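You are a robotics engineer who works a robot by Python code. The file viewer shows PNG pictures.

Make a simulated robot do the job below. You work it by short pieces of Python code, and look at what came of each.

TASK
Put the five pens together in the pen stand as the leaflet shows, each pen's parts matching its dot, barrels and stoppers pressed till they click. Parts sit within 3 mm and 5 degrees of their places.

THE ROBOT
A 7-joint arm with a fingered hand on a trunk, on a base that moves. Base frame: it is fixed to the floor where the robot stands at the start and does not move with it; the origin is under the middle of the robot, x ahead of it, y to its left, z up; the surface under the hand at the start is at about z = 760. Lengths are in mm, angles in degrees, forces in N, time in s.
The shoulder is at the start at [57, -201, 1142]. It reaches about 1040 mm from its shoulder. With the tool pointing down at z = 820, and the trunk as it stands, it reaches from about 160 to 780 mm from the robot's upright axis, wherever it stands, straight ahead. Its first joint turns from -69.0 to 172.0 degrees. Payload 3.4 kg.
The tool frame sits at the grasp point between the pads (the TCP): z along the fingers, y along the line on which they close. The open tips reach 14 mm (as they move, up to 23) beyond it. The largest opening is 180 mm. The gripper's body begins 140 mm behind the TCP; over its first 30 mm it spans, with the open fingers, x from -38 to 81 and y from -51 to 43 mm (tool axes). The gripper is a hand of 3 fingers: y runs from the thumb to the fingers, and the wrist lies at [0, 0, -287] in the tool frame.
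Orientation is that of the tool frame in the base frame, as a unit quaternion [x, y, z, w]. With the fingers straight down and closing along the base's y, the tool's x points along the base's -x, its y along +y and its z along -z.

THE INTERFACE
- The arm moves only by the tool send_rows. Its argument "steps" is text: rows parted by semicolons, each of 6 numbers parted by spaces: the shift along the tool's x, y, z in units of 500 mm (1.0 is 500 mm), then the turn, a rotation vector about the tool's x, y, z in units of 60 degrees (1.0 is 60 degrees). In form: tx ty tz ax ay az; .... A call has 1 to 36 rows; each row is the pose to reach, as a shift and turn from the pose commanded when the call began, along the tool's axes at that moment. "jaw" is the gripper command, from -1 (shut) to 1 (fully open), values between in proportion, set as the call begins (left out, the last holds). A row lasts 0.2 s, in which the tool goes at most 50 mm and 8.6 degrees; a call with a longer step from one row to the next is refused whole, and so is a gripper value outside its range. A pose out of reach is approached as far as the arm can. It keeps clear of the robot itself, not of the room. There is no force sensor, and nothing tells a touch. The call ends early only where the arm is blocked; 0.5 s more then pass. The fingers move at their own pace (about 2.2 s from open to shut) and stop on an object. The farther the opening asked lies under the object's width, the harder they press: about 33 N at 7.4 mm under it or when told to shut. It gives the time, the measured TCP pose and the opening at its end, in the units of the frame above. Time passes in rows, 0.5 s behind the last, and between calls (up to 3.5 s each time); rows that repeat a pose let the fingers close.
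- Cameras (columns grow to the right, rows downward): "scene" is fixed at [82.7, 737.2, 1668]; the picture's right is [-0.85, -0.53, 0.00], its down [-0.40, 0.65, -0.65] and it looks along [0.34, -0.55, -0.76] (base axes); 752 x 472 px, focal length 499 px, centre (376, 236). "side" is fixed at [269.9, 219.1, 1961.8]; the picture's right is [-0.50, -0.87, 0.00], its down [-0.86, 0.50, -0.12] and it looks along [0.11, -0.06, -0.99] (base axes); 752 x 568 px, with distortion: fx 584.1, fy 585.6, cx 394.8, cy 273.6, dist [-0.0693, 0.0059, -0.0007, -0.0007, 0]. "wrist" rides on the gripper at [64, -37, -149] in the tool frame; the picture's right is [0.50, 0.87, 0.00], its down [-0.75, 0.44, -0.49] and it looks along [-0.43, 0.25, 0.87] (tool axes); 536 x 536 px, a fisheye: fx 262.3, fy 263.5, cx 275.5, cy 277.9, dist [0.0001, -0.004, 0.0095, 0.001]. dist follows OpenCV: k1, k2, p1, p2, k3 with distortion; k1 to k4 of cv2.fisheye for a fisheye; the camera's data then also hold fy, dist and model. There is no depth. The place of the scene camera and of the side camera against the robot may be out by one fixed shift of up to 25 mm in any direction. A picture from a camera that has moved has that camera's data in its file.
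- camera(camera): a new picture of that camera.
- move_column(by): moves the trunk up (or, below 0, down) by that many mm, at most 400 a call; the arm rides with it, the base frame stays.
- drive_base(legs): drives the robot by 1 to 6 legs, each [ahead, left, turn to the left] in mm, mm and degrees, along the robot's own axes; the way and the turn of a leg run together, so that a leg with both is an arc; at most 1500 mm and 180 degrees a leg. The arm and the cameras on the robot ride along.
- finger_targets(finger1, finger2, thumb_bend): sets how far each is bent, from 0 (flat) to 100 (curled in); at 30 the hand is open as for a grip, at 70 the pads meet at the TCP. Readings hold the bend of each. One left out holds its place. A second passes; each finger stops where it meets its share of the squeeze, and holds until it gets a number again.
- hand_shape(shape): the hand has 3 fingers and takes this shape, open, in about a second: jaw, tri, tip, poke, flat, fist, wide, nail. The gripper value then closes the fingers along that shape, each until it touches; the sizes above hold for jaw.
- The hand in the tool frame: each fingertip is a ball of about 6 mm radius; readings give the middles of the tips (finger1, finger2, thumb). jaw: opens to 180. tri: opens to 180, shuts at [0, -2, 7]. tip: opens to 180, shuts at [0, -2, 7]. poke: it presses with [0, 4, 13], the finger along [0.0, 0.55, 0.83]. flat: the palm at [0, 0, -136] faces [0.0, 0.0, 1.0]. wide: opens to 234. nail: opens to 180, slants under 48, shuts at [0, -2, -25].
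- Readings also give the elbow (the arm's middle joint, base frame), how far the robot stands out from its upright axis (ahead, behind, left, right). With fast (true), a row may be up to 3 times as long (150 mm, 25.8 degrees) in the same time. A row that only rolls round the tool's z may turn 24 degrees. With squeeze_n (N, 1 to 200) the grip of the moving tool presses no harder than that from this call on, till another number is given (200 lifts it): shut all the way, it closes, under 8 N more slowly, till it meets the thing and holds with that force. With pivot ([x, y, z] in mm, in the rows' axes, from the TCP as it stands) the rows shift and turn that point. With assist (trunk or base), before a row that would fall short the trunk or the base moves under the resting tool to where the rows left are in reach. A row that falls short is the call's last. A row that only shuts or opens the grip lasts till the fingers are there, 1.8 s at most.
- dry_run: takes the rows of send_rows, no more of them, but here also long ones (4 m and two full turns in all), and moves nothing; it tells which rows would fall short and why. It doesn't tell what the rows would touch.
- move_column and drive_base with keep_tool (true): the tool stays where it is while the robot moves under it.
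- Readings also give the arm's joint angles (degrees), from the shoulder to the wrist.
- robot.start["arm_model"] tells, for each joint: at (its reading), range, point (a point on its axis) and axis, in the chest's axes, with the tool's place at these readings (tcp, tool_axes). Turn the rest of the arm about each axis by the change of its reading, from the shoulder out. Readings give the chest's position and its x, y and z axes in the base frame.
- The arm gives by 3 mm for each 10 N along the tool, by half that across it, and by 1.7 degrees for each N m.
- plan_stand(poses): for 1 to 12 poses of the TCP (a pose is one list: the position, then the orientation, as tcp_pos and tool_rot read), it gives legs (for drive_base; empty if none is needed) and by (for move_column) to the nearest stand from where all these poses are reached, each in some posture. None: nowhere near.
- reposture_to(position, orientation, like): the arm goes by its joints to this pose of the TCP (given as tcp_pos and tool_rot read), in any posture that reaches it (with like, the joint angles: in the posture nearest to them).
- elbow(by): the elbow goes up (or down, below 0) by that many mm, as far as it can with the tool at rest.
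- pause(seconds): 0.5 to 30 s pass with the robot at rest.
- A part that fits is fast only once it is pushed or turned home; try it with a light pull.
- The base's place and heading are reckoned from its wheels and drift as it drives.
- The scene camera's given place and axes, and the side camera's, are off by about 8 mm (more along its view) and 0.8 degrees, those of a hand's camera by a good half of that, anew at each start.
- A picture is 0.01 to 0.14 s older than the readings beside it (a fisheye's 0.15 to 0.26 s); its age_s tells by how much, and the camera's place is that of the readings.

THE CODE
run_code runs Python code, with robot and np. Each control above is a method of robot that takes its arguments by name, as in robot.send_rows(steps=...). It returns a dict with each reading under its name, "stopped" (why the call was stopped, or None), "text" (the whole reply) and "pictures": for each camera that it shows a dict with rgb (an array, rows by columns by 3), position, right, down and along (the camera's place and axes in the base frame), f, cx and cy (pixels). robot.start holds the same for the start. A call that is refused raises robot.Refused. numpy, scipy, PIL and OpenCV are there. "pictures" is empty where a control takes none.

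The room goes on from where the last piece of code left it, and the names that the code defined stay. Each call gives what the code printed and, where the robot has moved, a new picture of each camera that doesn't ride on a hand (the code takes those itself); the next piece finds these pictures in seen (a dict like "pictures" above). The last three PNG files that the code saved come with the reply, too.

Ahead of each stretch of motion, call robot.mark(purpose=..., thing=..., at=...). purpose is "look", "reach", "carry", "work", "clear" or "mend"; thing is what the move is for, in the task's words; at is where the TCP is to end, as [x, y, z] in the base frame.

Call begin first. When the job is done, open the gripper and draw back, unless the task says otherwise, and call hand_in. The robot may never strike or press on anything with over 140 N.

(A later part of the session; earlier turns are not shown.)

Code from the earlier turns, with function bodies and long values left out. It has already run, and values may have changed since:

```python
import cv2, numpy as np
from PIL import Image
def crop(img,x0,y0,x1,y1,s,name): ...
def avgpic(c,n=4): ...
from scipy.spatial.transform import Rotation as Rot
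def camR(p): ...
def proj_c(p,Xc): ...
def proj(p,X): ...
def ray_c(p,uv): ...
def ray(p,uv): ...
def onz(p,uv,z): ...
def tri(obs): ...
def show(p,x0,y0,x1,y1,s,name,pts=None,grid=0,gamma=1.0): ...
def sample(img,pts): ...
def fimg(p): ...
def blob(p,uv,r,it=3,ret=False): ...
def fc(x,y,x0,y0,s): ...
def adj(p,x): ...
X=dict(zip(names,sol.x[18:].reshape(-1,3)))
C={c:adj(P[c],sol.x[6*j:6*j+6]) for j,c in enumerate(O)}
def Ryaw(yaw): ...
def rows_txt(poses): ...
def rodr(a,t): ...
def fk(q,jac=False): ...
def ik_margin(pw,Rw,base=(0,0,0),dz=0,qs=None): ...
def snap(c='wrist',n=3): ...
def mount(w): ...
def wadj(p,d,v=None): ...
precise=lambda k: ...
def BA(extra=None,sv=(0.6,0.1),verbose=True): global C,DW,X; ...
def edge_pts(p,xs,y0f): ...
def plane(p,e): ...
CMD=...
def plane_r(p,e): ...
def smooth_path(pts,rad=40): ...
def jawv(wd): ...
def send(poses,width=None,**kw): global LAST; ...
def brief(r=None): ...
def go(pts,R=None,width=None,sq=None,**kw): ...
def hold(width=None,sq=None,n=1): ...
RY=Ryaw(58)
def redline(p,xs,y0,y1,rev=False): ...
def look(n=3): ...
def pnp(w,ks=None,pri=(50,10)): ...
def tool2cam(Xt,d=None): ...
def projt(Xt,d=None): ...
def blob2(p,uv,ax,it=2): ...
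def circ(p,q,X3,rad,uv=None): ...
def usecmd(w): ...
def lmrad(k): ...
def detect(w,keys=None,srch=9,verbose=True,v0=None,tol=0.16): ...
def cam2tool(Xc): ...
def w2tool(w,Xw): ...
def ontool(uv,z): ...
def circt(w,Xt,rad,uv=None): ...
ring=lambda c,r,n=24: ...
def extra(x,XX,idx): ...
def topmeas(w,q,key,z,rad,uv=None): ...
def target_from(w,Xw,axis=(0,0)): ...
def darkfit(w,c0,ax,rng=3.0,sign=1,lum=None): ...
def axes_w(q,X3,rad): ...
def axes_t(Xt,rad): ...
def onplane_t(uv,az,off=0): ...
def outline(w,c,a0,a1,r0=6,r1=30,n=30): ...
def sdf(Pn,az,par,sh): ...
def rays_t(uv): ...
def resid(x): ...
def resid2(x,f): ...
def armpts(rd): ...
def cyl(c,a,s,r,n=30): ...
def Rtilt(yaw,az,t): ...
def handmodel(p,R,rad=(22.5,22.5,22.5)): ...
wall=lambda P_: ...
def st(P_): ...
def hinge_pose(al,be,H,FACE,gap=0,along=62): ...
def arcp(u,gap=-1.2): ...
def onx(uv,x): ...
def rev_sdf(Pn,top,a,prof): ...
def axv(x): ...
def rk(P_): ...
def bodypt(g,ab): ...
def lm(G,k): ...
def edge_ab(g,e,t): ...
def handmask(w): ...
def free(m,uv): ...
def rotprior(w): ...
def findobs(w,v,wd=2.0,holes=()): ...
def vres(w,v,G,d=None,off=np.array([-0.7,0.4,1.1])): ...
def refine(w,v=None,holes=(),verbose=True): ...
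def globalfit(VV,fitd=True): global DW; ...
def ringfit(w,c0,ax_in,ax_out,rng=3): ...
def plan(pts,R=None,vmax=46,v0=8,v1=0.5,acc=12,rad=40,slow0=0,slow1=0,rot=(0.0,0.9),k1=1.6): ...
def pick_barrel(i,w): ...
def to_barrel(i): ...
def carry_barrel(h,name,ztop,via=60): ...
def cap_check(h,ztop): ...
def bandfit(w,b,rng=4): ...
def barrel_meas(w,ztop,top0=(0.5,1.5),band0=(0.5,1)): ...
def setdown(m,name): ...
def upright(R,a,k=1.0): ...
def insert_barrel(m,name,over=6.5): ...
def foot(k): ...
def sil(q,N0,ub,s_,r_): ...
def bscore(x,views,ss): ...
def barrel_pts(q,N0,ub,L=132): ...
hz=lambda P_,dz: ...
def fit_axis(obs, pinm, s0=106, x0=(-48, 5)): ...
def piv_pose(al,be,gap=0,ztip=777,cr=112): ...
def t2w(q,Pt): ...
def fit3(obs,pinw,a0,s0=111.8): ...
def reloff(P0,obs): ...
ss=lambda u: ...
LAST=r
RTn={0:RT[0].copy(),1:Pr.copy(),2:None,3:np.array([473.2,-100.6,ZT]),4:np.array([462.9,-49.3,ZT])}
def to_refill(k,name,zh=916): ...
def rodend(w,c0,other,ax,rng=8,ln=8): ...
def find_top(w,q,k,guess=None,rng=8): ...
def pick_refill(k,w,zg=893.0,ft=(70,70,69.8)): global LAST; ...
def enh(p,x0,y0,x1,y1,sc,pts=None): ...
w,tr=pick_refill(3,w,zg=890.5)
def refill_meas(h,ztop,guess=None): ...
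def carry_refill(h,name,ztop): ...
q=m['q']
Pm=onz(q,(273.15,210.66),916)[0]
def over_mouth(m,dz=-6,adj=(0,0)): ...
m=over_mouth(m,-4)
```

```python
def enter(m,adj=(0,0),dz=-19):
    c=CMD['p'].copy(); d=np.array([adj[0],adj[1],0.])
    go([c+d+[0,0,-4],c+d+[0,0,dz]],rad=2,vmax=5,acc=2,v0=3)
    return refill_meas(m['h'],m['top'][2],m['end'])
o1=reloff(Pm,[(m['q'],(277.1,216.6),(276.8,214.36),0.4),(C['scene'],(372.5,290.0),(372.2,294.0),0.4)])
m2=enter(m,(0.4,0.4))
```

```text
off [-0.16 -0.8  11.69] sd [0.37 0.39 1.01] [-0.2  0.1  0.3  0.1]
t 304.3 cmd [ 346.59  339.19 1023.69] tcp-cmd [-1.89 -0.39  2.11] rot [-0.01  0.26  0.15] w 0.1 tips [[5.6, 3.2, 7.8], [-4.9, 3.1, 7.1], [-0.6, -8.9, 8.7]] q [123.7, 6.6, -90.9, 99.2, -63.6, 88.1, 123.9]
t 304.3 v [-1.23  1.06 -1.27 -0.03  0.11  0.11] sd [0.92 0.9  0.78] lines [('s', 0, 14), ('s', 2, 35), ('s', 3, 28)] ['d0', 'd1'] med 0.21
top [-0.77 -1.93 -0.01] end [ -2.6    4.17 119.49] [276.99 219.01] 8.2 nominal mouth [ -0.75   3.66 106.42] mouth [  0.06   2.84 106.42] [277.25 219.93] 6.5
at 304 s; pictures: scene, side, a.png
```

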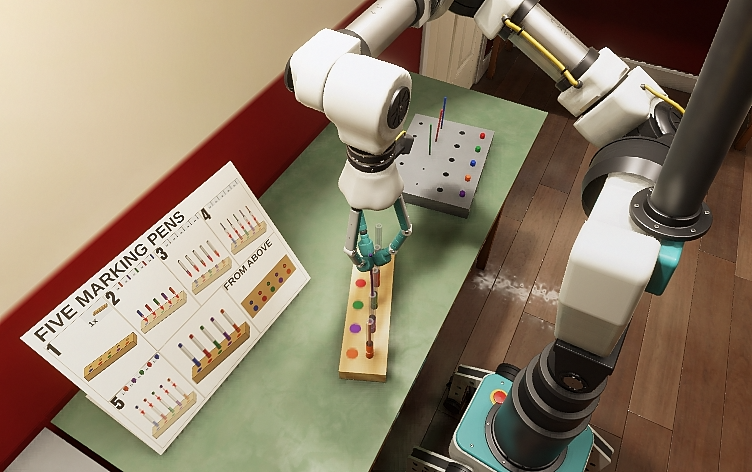

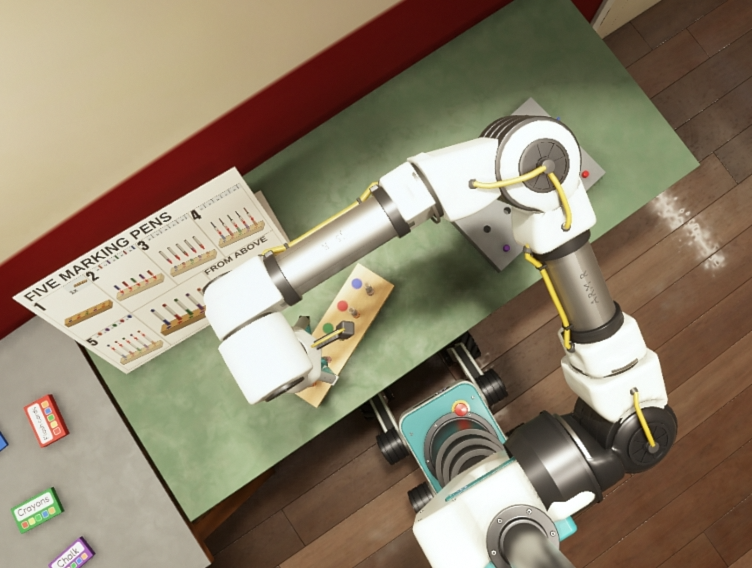

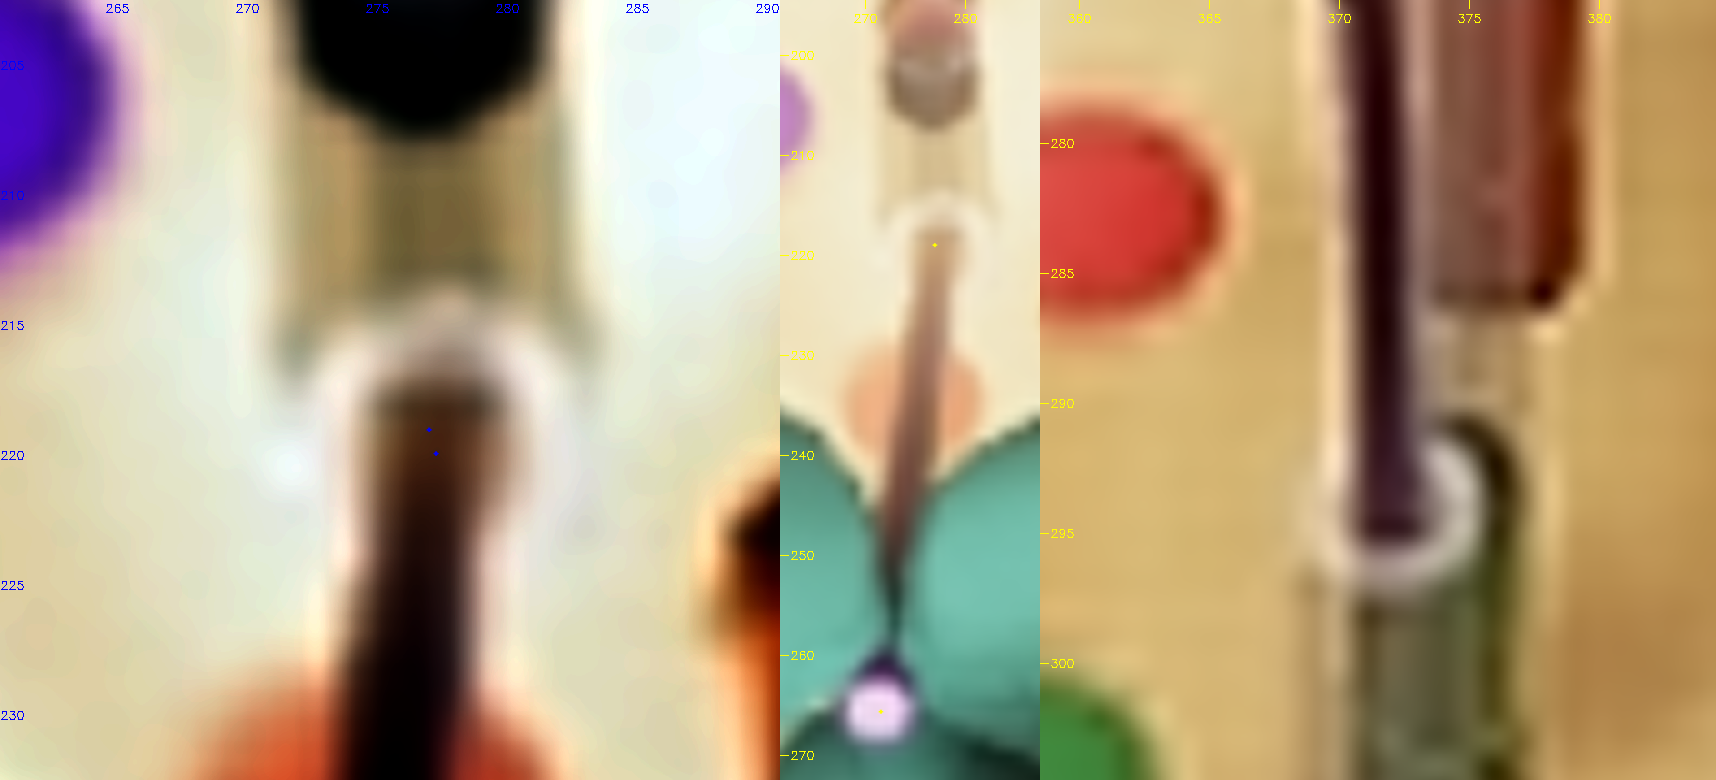

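```python
def feed(m,m2,name):
    c=CMD['p'].copy(); R=CMD['R']; a_=(m['end']-m['top'])/119.5; rod=m['top']+a_*(17-m['top'][2])
    d=R.apply(m2['mouth']-rod)*[1,1,0]; e=np.r_[(c+d)[:2],933]; print('shift',d)
    go([c+(e-c)*0.2,e],rad=2,vmax=14,acc=3,v0=4,v1=1.5)
    w=look(2); usecmd(w); ct,sc=rodend(w,projt(m['top'])[0],projt(m['end'])[0],axes_t(m['top'],2.35),3,ln=2); print('top px',ct,projt(m['top'])[0])
    a1=show(w,250,200,300,290,9,None,None,10)
    if np.linalg.norm(ct-projt(m['top'])[0])>2.5: Image.fromarray(a1).save('a.png'); raise RuntimeError('slid')
    robot.mark(purpose='clear',thing=name,at=[e[0],e[1],958])
    send([(e,R),(e,R),(e+[0,0,2],R)],width=28); brief()
    w=look(5); usecmd(w); q=refine(w); s=snap('scene',4); u=proj(C['scene'],X[f"h{m['h']}"]+[0,0,121])[0]
    Image.fromarray(np.hstack([a1,show(w,250,200,300,290,9,None,None,10),show(s,u[0]-20,u[1]-40,u[0]+20,u[1]+50,9,None,None,10)])).save('b.png')
feed(m,m2,'purple refill')
```

```text
shift [-3.89  1.42 -0.  ]
t 306.7 cmd [342.71 340.61 933.  ] tcp-cmd [-2.81  1.19  1.8 ] rot [-0.01  0.26  0.15] w 0.1 tips [[5.6, 3.2, 7.8], [-4.9, 3.1, 7.1], [-0.6, -8.9, 8.7]] q [117.7, 5.3, -97.5, 103.7, -71.0, 80.2, 127.3]
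top px [271.5  265.48] [271.57 265.75]
t 308.0 cmd [342.71 340.61 935.  ] tcp-cmd [-3.01 -0.11  1.2 ] rot [-0.01  0.26  0.15] w 28.6 tips [[17.1, 10.3, 7.0], [-17.3, 11.0, 7.0], [0.1, -19.5, 7.0]] q [117.9, 5.4, -97.4, 103.7, -70.9, 80.3, 127.3]
t 308.0 v [-0.54 -0.01 -0.55  0.07  0.2   0.17] sd [0.7  0.61 0.32] lines [('s', 0, 14), ('s', 1, 4), ('s', 2, 28), ('s', 3, 24)] ['d0', 'd1', 'd2', 'd4'] med 0.22
at 308 s; pictures: scene, side, b.png
```

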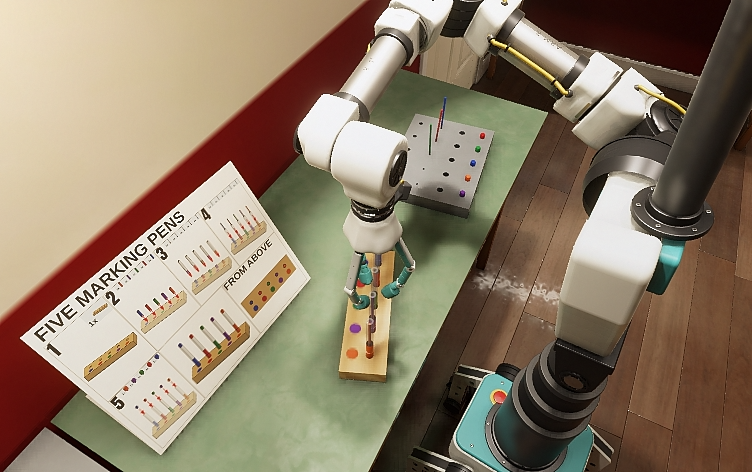

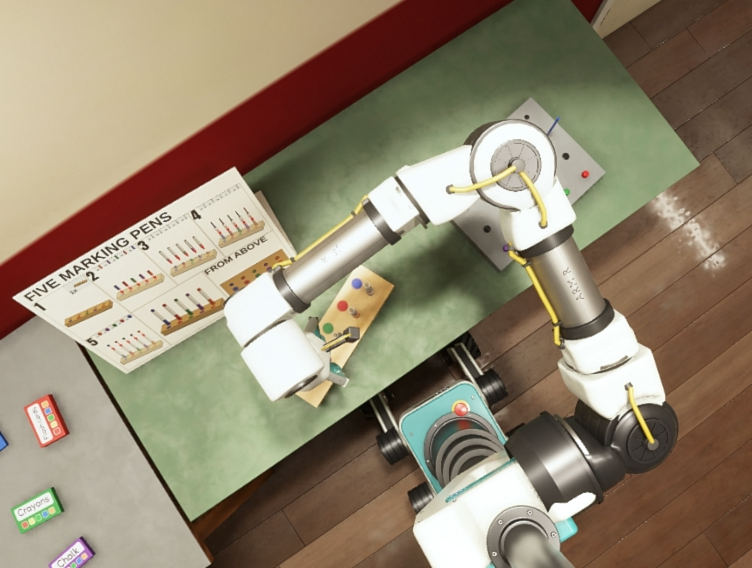

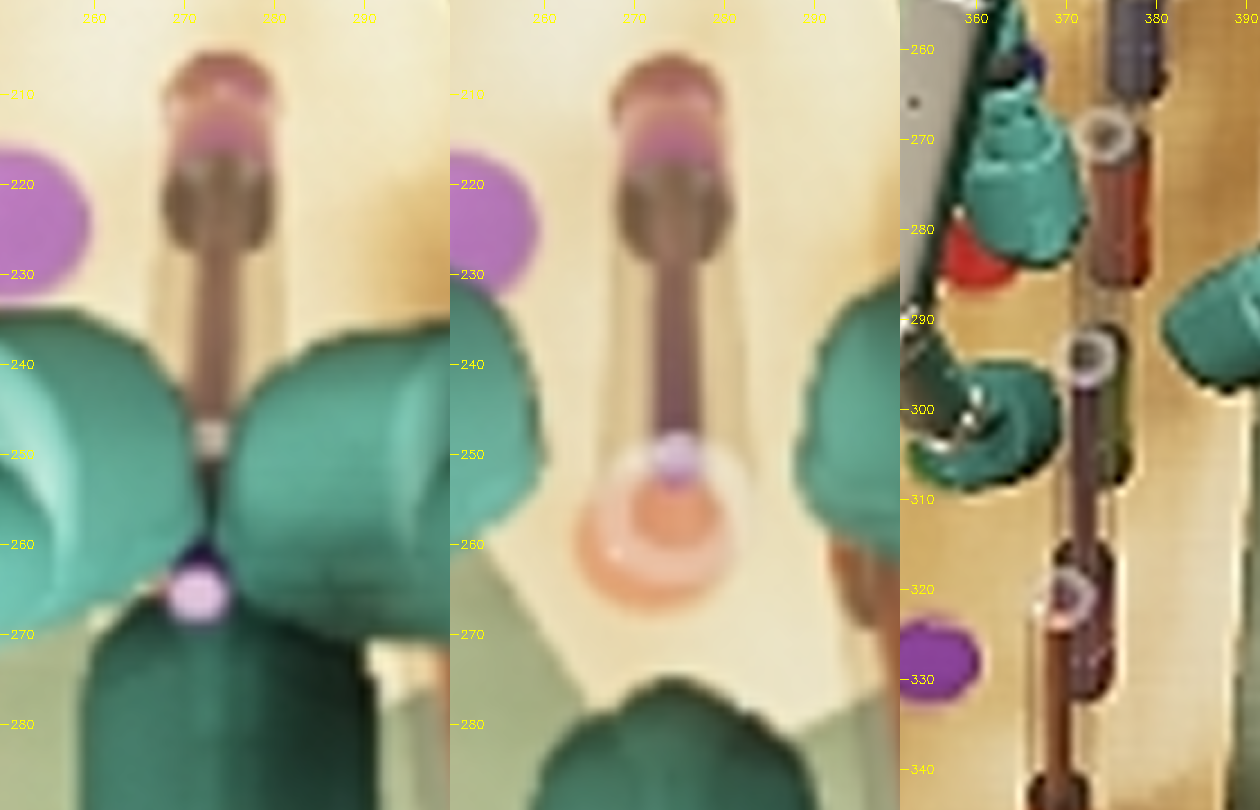

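```python
w,q=to_refill(2,'green refill')
RTn[2],c_=find_top(w,q,2,RTn[2],5)
RTn[1],c_=find_top(w,q,1,RTn[1],5)
w,tr=pick_refill(2,w,zg=890.5)
print(w2tool(w,foot(2)))
```

```text
t 311.8 cmd [ 490.8  -151.97  916.  ] tcp-cmd [-1.2   0.07  2.9 ] rot [-0.01  0.26  0.15] w 28.7 tips [[17.1, 10.3, 7.0], [-17.3, 11.0, 7.0], [0.1, -19.5, 7.0]] q [113.9, 70.4, -100.7, 100.9, -83.8, 94.1, 62.1]
t 311.8 v [-2.31  1.67  3.4  -0.03  0.09  0.25] sd [0.52 0.41 0.17] lines [('r', 0, 36), ('r', 1, 20), ('r', 2, 27), ('r', 3, 27)] ['rh0', 'rh1', 'rh2', 'rh4'] med 0.21
refill 2 [272.35 247.97] 11.2 [ 489.62 -151.39  891.6 ] lean [ 3.15  6.04 98.52] tool [-0.08 -2.03 27.75]
refill 1 [263.49 162.19] 8.4 [ 493.27 -214.59  891.6 ] lean [-5.32 -2.38 98.52] tool [ 51.73 -38.38  27.78]
t 313.2 cmd [ 492.01 -154.04  890.5 ] tcp-cmd [-0.81 -0.66  3.1 ] rot [-0.01  0.26  0.15] w 28.7 tips [[17.1, 10.3, 7.0], [-17.3, 11.0, 7.0], [0.1, -19.5, 7.0]] q [114.1, 70.7, -104.5, 101.0, -84.5, 90.6, 61.6]
t 313.2 v [-1.1   0.7   1.82 -0.06  0.02  0.21] sd [0.44 0.31 0.14] lines [('r', 0, 36), ('r', 1, 19), ('r', 2, 26), ('r', 3, 28)] ['rh0', 'rh1', 'rh2', 'rh4'] med 0.22
refill 2 [276.22 267.91] 12.0 [ 489.65 -151.77  891.6 ] lean [ 3.18  5.67 98.52] tool [-0.98  1.69  0.63]
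t 314.7 cmd [ 492.01 -154.04  890.5 ] tcp-cmd [-0.81  0.44  2.7 ] rot [-0.01  0.26  0.15] w 0.0 tips [[7.4, 4.4, 8.0], [-6.2, 3.8, 8.2], [-0.4, -9.4, 7.4]] q [114.1, 70.6, -104.5, 101.0, -84.5, 90.5, 61.6]
[69.0, 69.0, 69.0]
t 314.7 v [-1.43  1.19  1.27 -0.02 -0.03  0.21] sd [0.44 0.32 0.14] lines [('r', 0, 36), ('r', 1, 17), ('r', 2, 28), ('r', 3, 28)] ['rh0', 'rh1', 'rh2'] med 0.21
top z 0.13349229722282985
[[ 5.9   1.   98.66]]
at 315 s; pictures: scene, side, a.png
```

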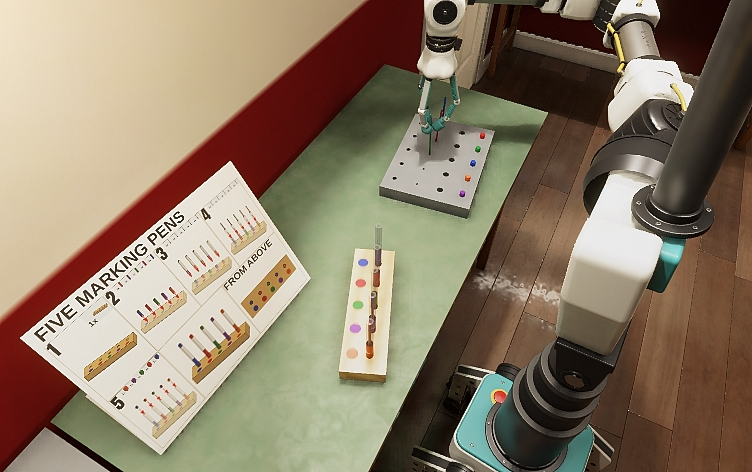

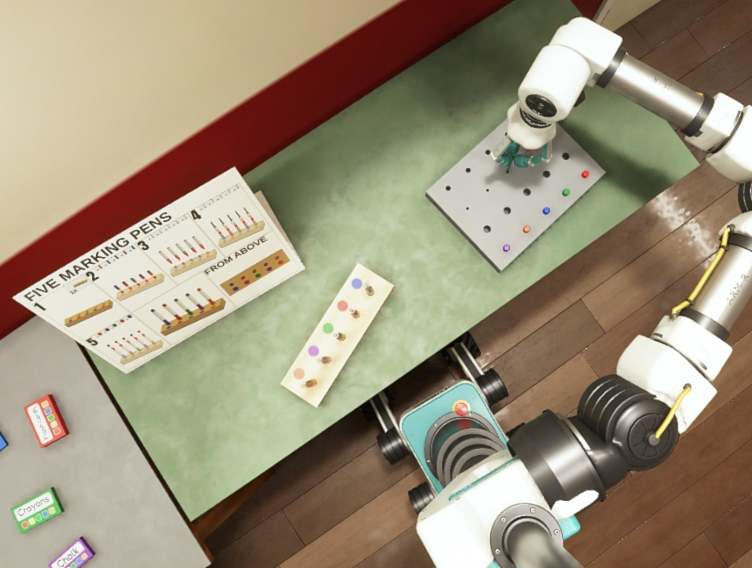

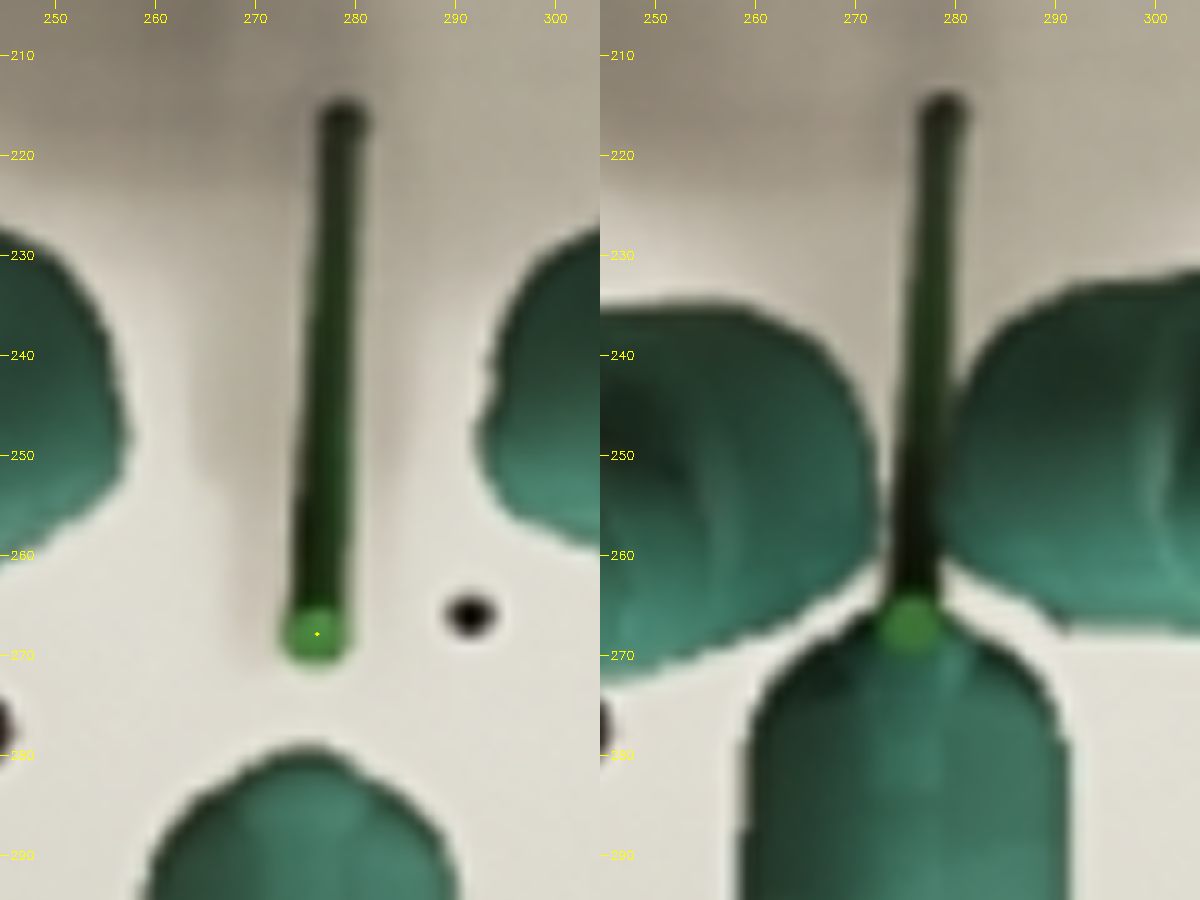

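```python
def carry_refill(h,name,ztop,w):
    c=CMD['p'].copy(); ph=X[f'h{h}']+[1.0,-0.7,0]; zh=916+12+119.5+ztop-0.8
    f_,_=target_from(w,foot(h))
    robot.mark(purpose='carry',thing=name,at=[ph[0],ph[1],933])
    v=c+(ph-c)*0.3
    P=[(c,RY)]+plan([[f_[0],f_[1],c[2]+5],[f_[0],f_[1],985],[v[0],v[1],zh+12],[ph[0],ph[1],zh+14],[ph[0],ph[1],zh]],rad=35,vmax=38,acc=6,v0=3)
    send(P); brief(); return refill_meas(h,ztop)
m=carry_refill(2,'green refill',tr[2],w)
```

```text
t 319.7 cmd [ 367.03  296.01 1046.83] tcp-cmd [-3.03  0.39  2.67] rot [-0.01  0.26  0.15] w 0.0 tips [[4.1, 3.0, 6.8], [-4.7, 5.4, 8.7], [0.3, -8.3, 8.2]] q [128.2, 13.3, -93.7, 100.6, -59.9, 88.4, 117.7]
t 319.7 v [-0.67  0.68  1.09 -0.05  0.1   0.16] sd [0.83 0.84 0.68] lines [('s', 0, 14), ('s', 2, 28), ('s', 3, 22)] ['d0', 'd1', 'd2'] med 0.22
top [-1.19 -2.24  0.13] end [  0.23   8.18 119.63] [281.53 218.58] 9.6 nominal mouth [ -0.45  -0.2  131.89] mouth [ -0.16  -0.68 131.89] [274.23 211.92] 5.4
at 320 s; pictures: scene, side, a.png
```

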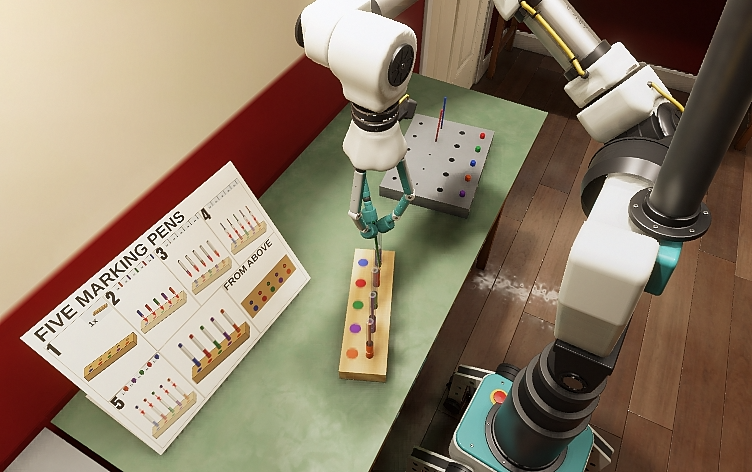

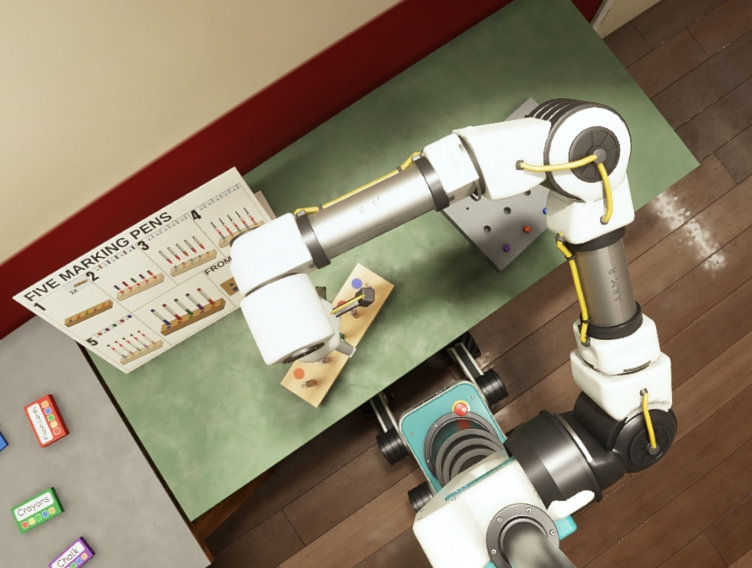

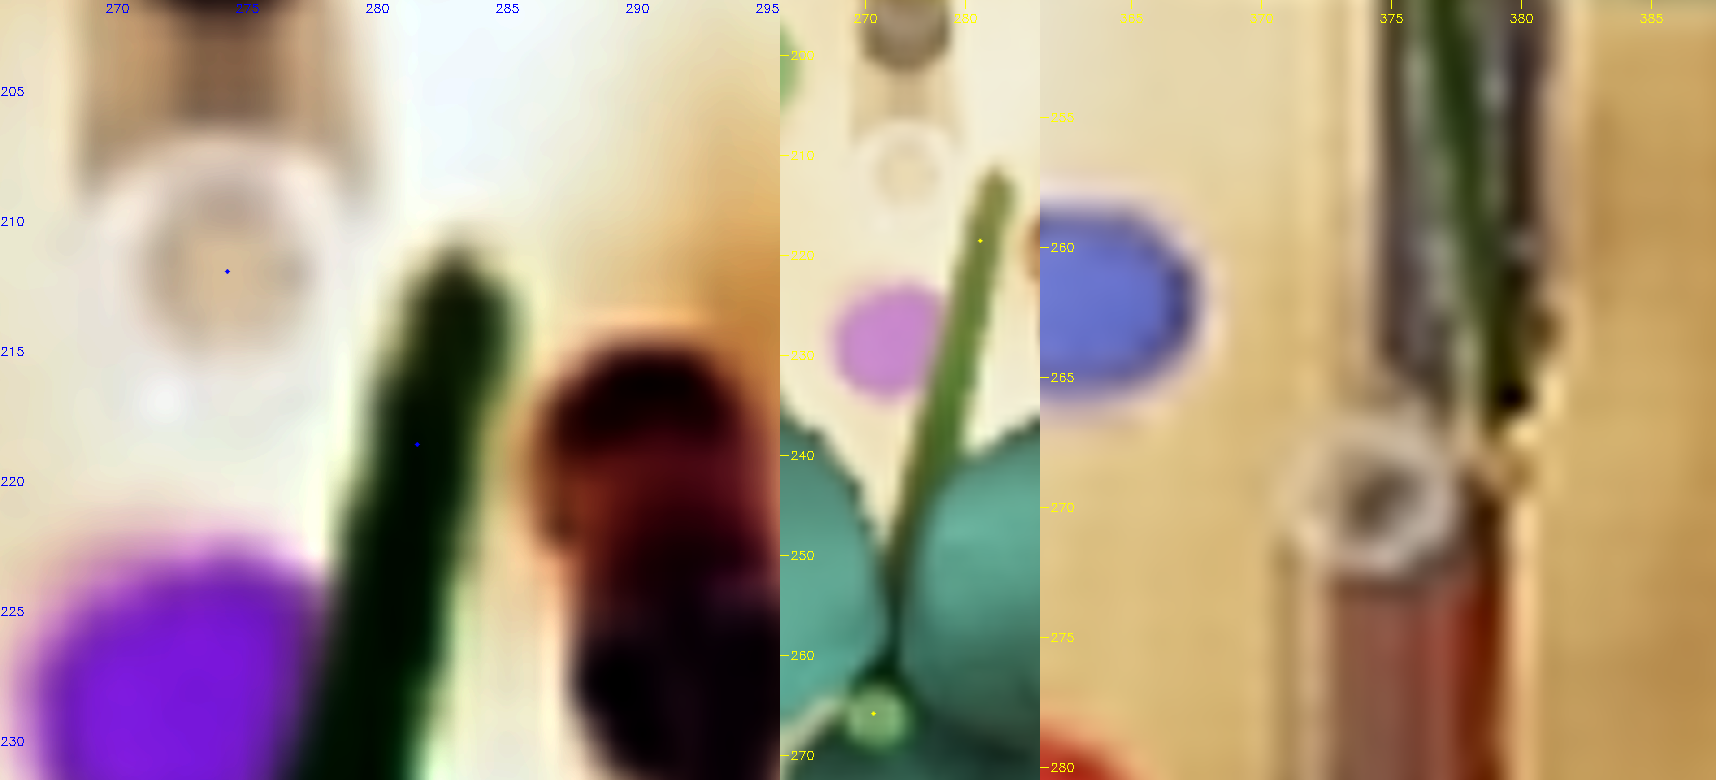

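```python
m['end']=ontool((282.8,213.9),m['end'][2]-0.5)[0]; print(m['end'])
def over_mouth2(m,gap=9,k=1.0):
    c=CMD['p'].copy(); R=CMD['R']; Pm=c+R.apply(m['mouth']); Rn=upright(R,m['end']-m['top'],k)
    e=Pm+[0,0,gap]-Rn.apply(m['end']); print('to',e-c)
    rv=(Rn*R.inv()).as_rotvec(); E0=c+R.apply(m['end']); E1=Pm+[0,0,gap]; P=[]
    for u in (0.15,0.5,0.85,1,1):
        Ru=Rot.from_rotvec(rv*u)*R; P.append((E0+(E1-E0)*u-Ru.apply(m['end']),Ru))
    send(P); brief(); return refill_meas(m['h'],m['top'][2],m['end'])
m=over_mouth2(m,10)
print(CMD['R'].apply(m['end']-m['mouth']))
```

```text
[  5.55   6.62 119.13]
to [-1.87 -0.05 -2.48]
t 320.8 cmd [ 365.16  295.95 1044.36] tcp-cmd [-2.56  0.05  2.74] rot [-0.03  0.21  0.21] w 0.0 tips [[4.1, 3.0, 6.8], [-4.7, 5.4, 8.7], [0.3, -8.3, 8.2]] q [130.3, 13.6, -93.5, 104.7, -63.2, 86.1, 121.4]
t 320.8 v [-1.43  0.67 -1.59  0.05  0.25  0.15] sd [1.58 0.83 0.9 ] lines [('s', 0, 14), ('s', 2, 30), ('s', 3, 25)] ['d0', 'd1', 'd2'] med 0.24
top [-1.1  -1.84  0.13] end [  5.55   6.77 119.13] [282.92 213.97] 10.2 nominal mouth [  5.39   6.14 126.59] mouth [  5.69   5.88 126.59] [282.09 211.63] 6.6
[-1.37  0.52  7.36]
at 321 s; pictures: scene, side, a.png
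```

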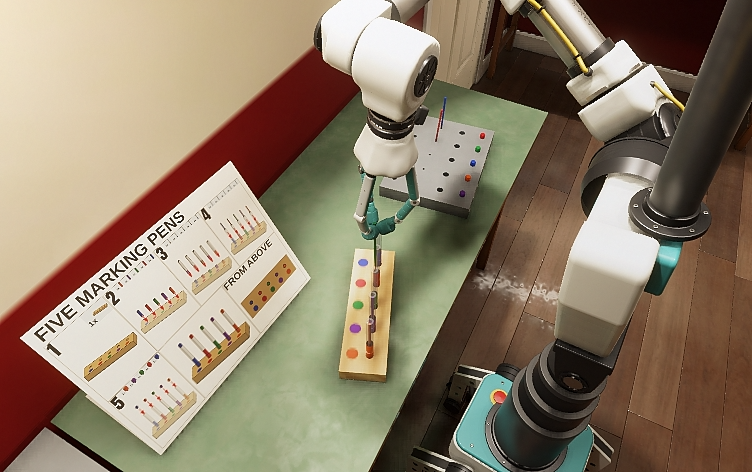

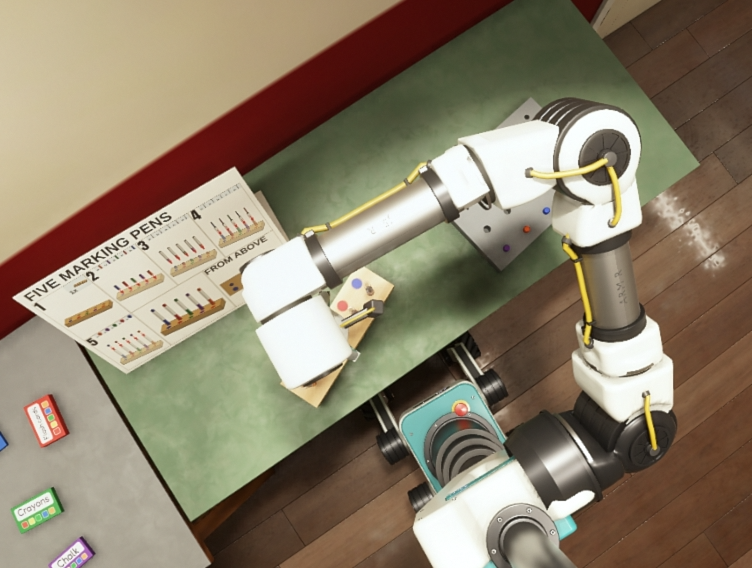

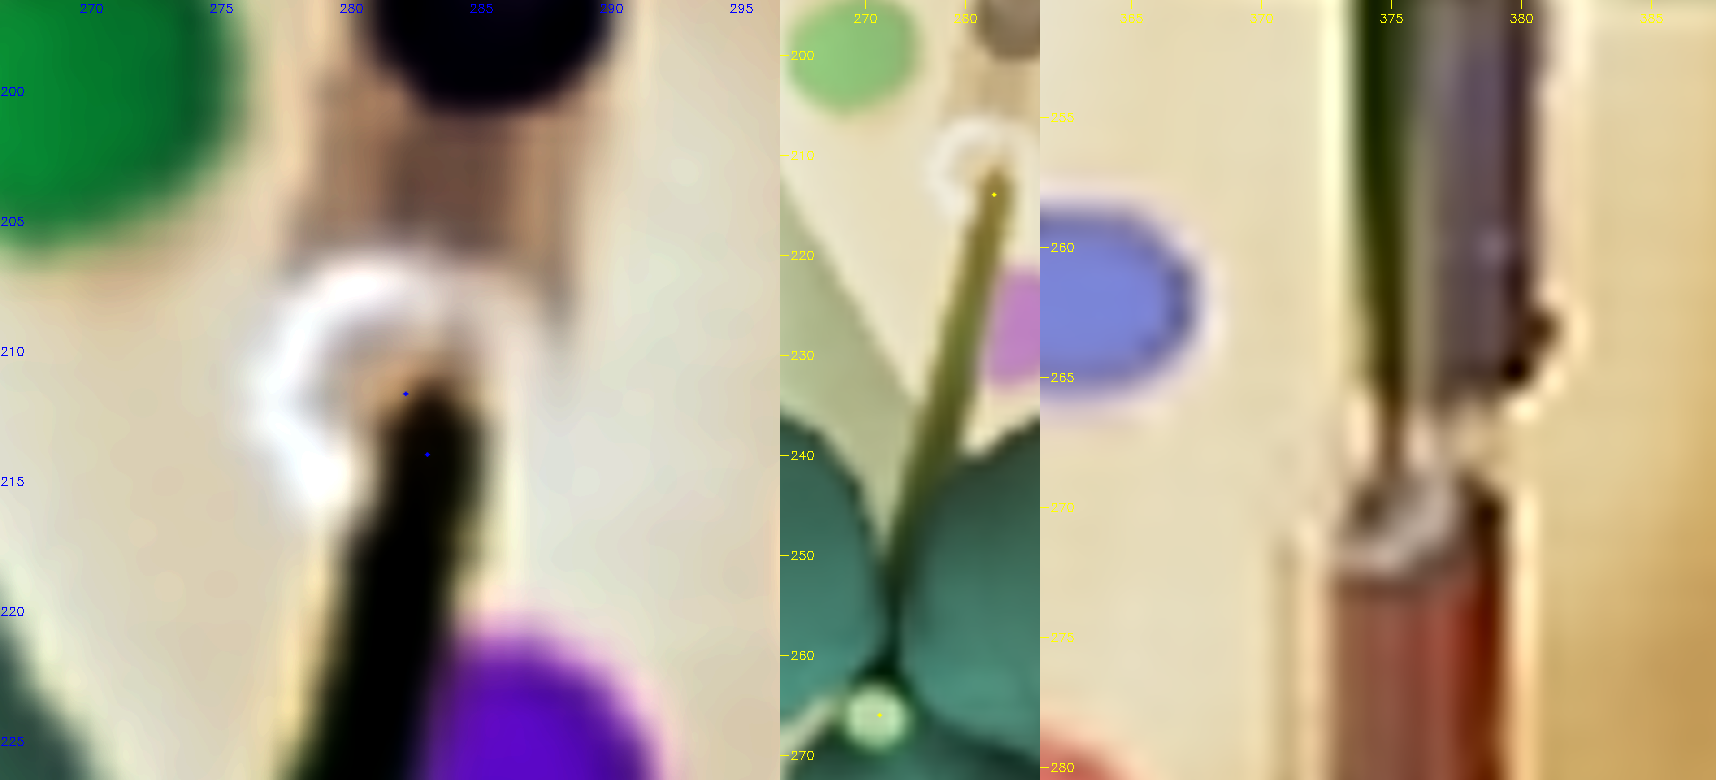

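```python
m2=enter(m,(1.35,0.0),dz=-18)
```

```text
t 322.2 cmd [ 366.51  295.95 1026.36] tcp-cmd [-3.31 -0.75  1.64] rot [0.03 0.11 0.21] w 0.0 tips [[4.1, 3.0, 6.8], [-4.7, 5.4, 8.7], [0.3, -8.3, 8.2]] q [129.1, 13.4, -94.6, 105.9, -64.9, 84.6, 122.2]
t 322.2 v [-0.69  1.22  0.14 -0.08  0.02  0.16] sd [0.82 0.89 0.69] lines [('s', 0, 14), ('s', 2, 29), ('s', 3, 24)] ['d1', 'd2'] med 0.26
top [-1.04 -1.92  0.13] end [  5.21   7.56 119.13] [283.4  214.59] 9.7 nominal mouth [  6.07   7.66 110.  ] mouth [  6.12   6.81 110.  ] [283.48 215.92] 8.0
at 322 s; pictures: scene, side, a.png
```

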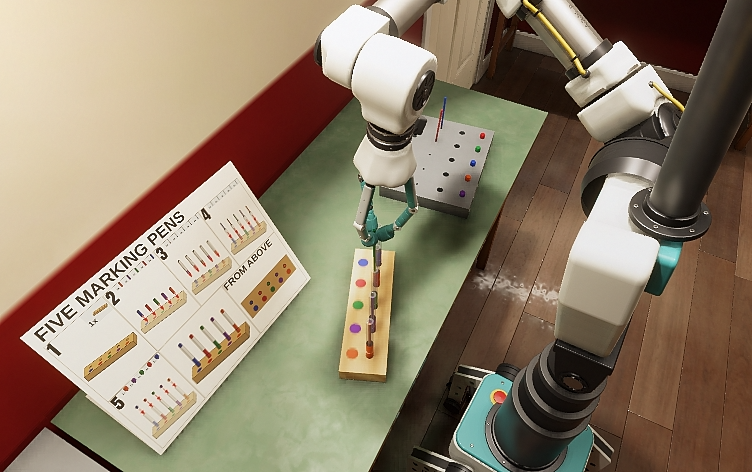

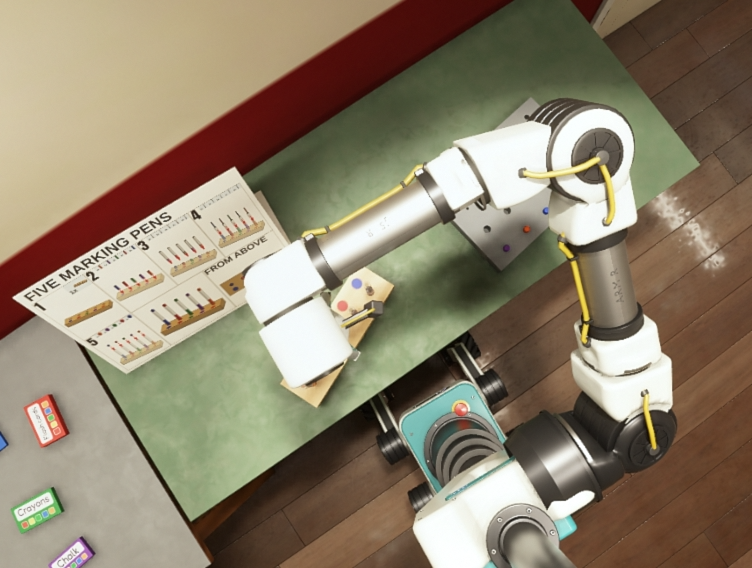

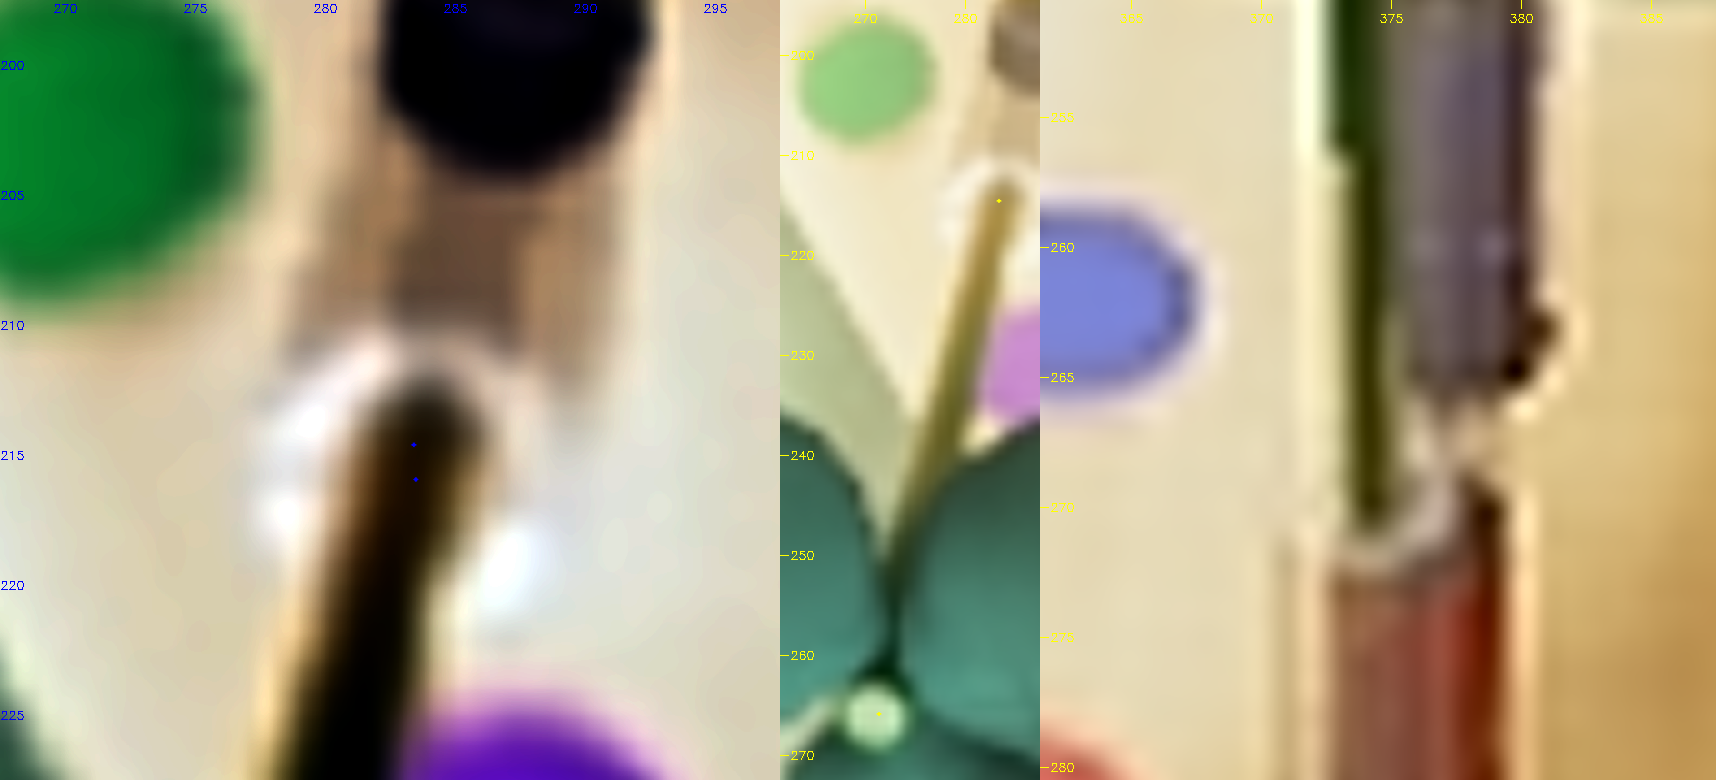

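```python
feed(m,m2,'green refill')
```

```text
shift [-0.95 -0.58 -0.  ]
t 324.7 cmd [365.56 295.37 933.  ] tcp-cmd [-2.16 -1.07  2.7 ] rot [0.03 0.11 0.21] w 0.0 tips [[4.1, 3.0, 6.8], [-4.6, 5.5, 6.9], [0.3, -8.3, 8.2]] q [123.5, 11.7, -101.3, 110.8, -73.1, 76.6, 127.0]
top px [270.52 265.84] [271.47 266.02]
t 326.0 cmd [365.56 295.37 935.  ] tcp-cmd [-2.86 -0.77  2.  ] rot [0.03 0.11 0.21] w 26.1 tips [[16.7, 10.7, 6.7], [-17.8, 10.0, 8.5], [-0.2, -20.8, 7.8]] q [123.6, 11.8, -101.1, 110.7, -73.0, 76.7, 127.0]
t 326.0 v [-0.82  0.05 -1.22 -0.1   0.11  0.15] sd [0.84 0.64 0.37] lines [('s', 0, 14), ('s', 1, 12), ('s', 2, 23), ('s', 3, 19)] ['d0', 'd1'] med 0.22
at 326 s; pictures: scene, side, b.png
```

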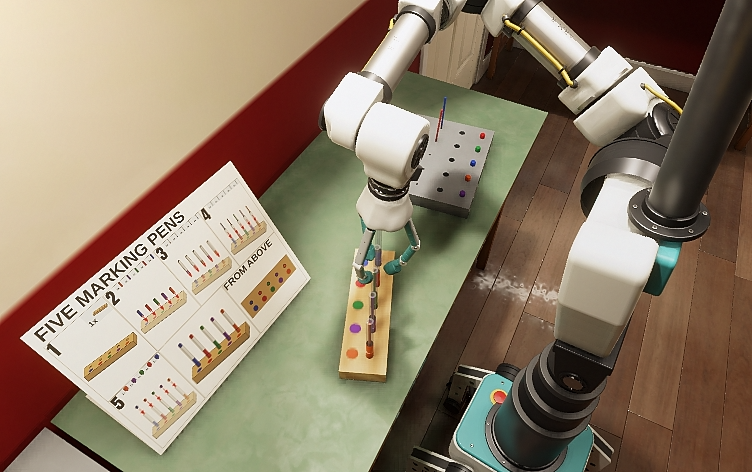

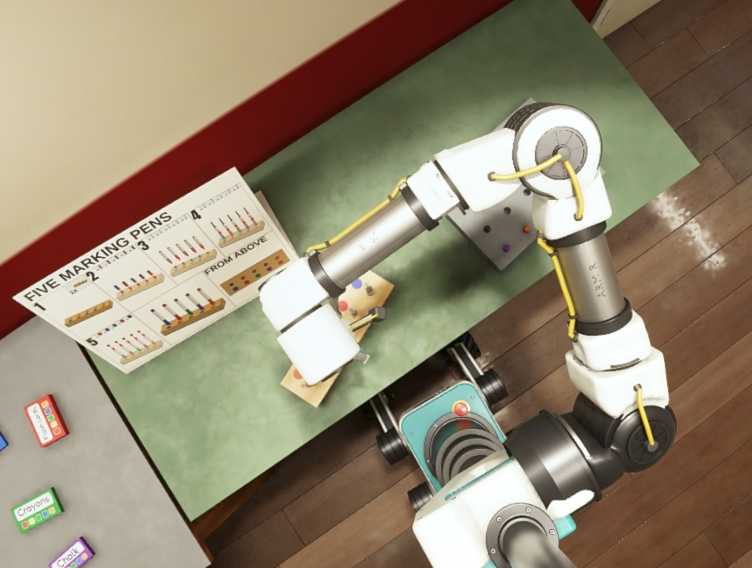

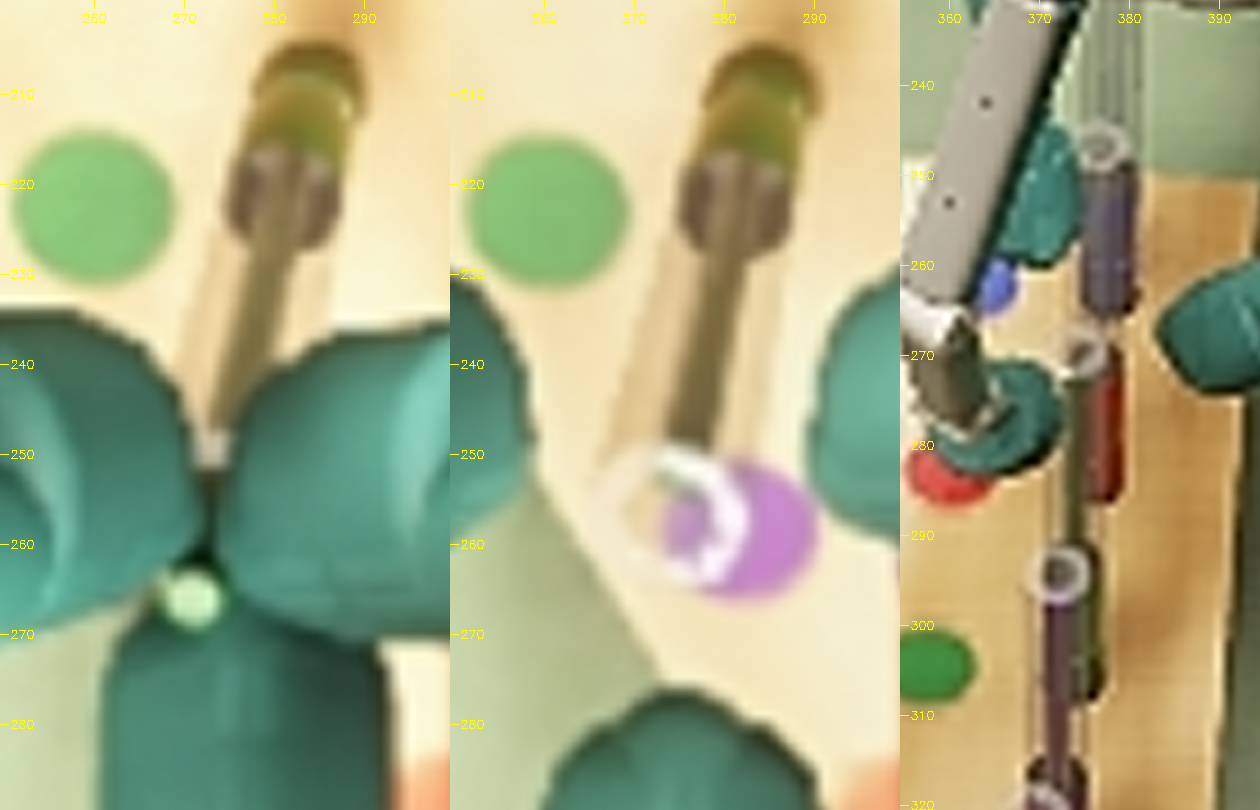

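```python
w,q=to_refill(1,'red refill')
RTn[1],c_=find_top(w,q,1,RTn[1],5)
RTn[0],c_=find_top(w,q,0,RTn[0],5)
w,tr=pick_refill(1,w,zg=890.5,ft=(69.75,69.75,70.1))
import shutil; shutil.copy('a.png','b.png')
def refill_meas(h,ztop,guess=None):
    w=look(8); usecmd(w); q=refine(w); s=snap('scene',8)
    tt=np.array([0,0,ztop]); e0=np.array([1,0,ztop+119.3]) if guess is None else guess
    ce,sc=rodend(w,projt(e0)[0],projt(tt)[0],axes_t(e0,2.3),12 if guess is None else 3,ln=12); end=ontool(ce,e0[2])[0]
    ct,sc2=rodend(w,projt(tt)[0],ce,axes_t(tt,2.35),4,ln=2); top=ontool(ct,ztop)[0]
    mt=w2tool(w,X[f'h{h}']+[0,0,121])[0]; o=ringfit(w,projt(mt)[0],axes_t(mt,3.3),axes_t(mt,6.2),2); mouth=ontool(o[0],mt[2])[0]
    print('top',top,'end',end,ce,round(sc,1),'nominal mouth',mt,'mouth',mouth,o[0],round(o[1],1),'end-mouth',CMD['R'].apply(end-mouth))
    u=proj(C['scene'],X[f'h{h}']+[0,0,121])[0]; x0,y0=int(ce[0])-15,int(ce[1])-16
    Image.fromarray(np.hstack([enh(w,x0,y0,x0+30,y0+30,26,[ce,o[0]]),show(w,258,195,292,273,10,None,[ce,ct],10),show(s,u[0]-13,u[1]-20,u[0]+13,u[1]+10,26,None,None,5)[:780]])).save('a.png')
    return dict(w=w,q=q,top=top,end=end,mt=mt,mouth=mouth,s=s,h=h)
assert LAST['bend'][2]<=70 and np.hypot(*LAST['fingertips'][2][:2])>6
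m=carry_refill(1,'red refill',tr[2],w)
```

```text
t 329.7 cmd [ 494.17 -215.49  916.  ] tcp-cmd [-0.67 -0.81  1.8 ] rot [ 0.01 -0.26  0.25] w 26.5 tips [[16.7, 10.7, 6.7], [-17.8, 10.0, 8.5], [-0.2, -20.8, 7.8]] q [120.4, 74.7, -108.5, 95.7, -84.1, 93.2, 51.9]
t 329.7 v [-1.64  0.82  1.88 -0.02 -0.3   0.5 ] sd [0.53 0.39 0.26] lines [('r', 0, 36), ('r', 1, 20), ('r', 2, 18), ('r', 3, 28)] ['rh0', 'rh1', 'rh3', 'rh4'] med 0.22
refill 1 [274.04 249.77] 12.0 [ 493.31 -214.82  891.6 ] lean [-5.28 -2.61 98.52] tool [-0.17 -0.52 26.27]
refill 0 [248.6  181.27] 7.7 [ 509.02 -266.28  891.6 ] lean [-1.68  0.71 98.52] tool [ 35.5  -40.8   26.37]
t 331.0 cmd [ 495.78 -215.1   890.5 ] tcp-cmd [-0.18 -0.5   2.  ] rot [ 0.01 -0.26  0.25] w 26.5 tips [[16.7, 10.7, 6.7], [-17.8, 10.0, 8.5], [-0.2, -20.8, 7.8]] q [117.7, 74.8, -109.0, 96.0, -85.1, 90.2, 52.0]
t 331.0 v [-1.97  0.58  2.57 -0.04 -0.31  0.46] sd [0.53 0.33 0.24] lines [('r', 0, 36), ('r', 1, 20), ('r', 2, 18), ('r', 3, 28)] ['rh0', 'rh3', 'rh4'] med 0.22
refill 1 [275.65 264.11] 12.0 [ 493.39 -215.3   891.6 ] lean [-5.2  -3.09 98.52] tool [0.91 0.17 1.42]
t 332.4 cmd [ 495.78 -215.1   890.5 ] tcp-cmd [-0.08 -0.5   2.  ] rot [ 0.01 -0.26  0.25] w 0.0 tips [[7.9, 5.3, 6.5], [-6.9, 5.4, 6.8], [0.3, -7.0, 8.3]] q [117.7, 74.8, -109.0, 96.0, -85.1, 90.1, 52.0]
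[69.0, 69.0, 70.0]
t 332.4 v [-1.81  0.76  0.66 -0.07 -0.39  0.45] sd [0.5  0.3  0.22] lines [('r', 0, 36), ('r', 1, 17), ('r', 2, 19), ('r', 3, 28)] ['rh0', 'rh1', 'rh3', 'rh4'] med 0.21
top z -0.5152510108101467
t 337.5 cmd [ 391.05  250.04 1046.18] tcp-cmd [-2.45 -1.14  2.22] rot [-0.17  0.3   0.41] w 0.0 tips [[7.9, 5.3, 6.5], [-8.1, 4.4, 8.0], [0.8, -5.8, 7.1]] q [131.0, 19.9, -99.0, 102.7, -58.6, 86.9, 111.0]
t 337.5 v [-0.77  1.26  0.21 -0.28  0.09  0.36] sd [0.84 0.98 0.8 ] lines [('s', 0, 14), ('s', 2, 21), ('s', 3, 16)] ['d1'] med 0.21
top [ 0.4   2.02 -0.52] end [  2.45  -1.81 118.78] [274.5  212.62] 9.3 nominal mouth [ -1.06  -0.16 130.05] mouth [ -0.97  -0.29 130.05] [274.17 213.14] 7.3 end-mouth [-0.52 -3.7  11.27]
at 337 s; pictures: scene, side, b.png, a.png
```

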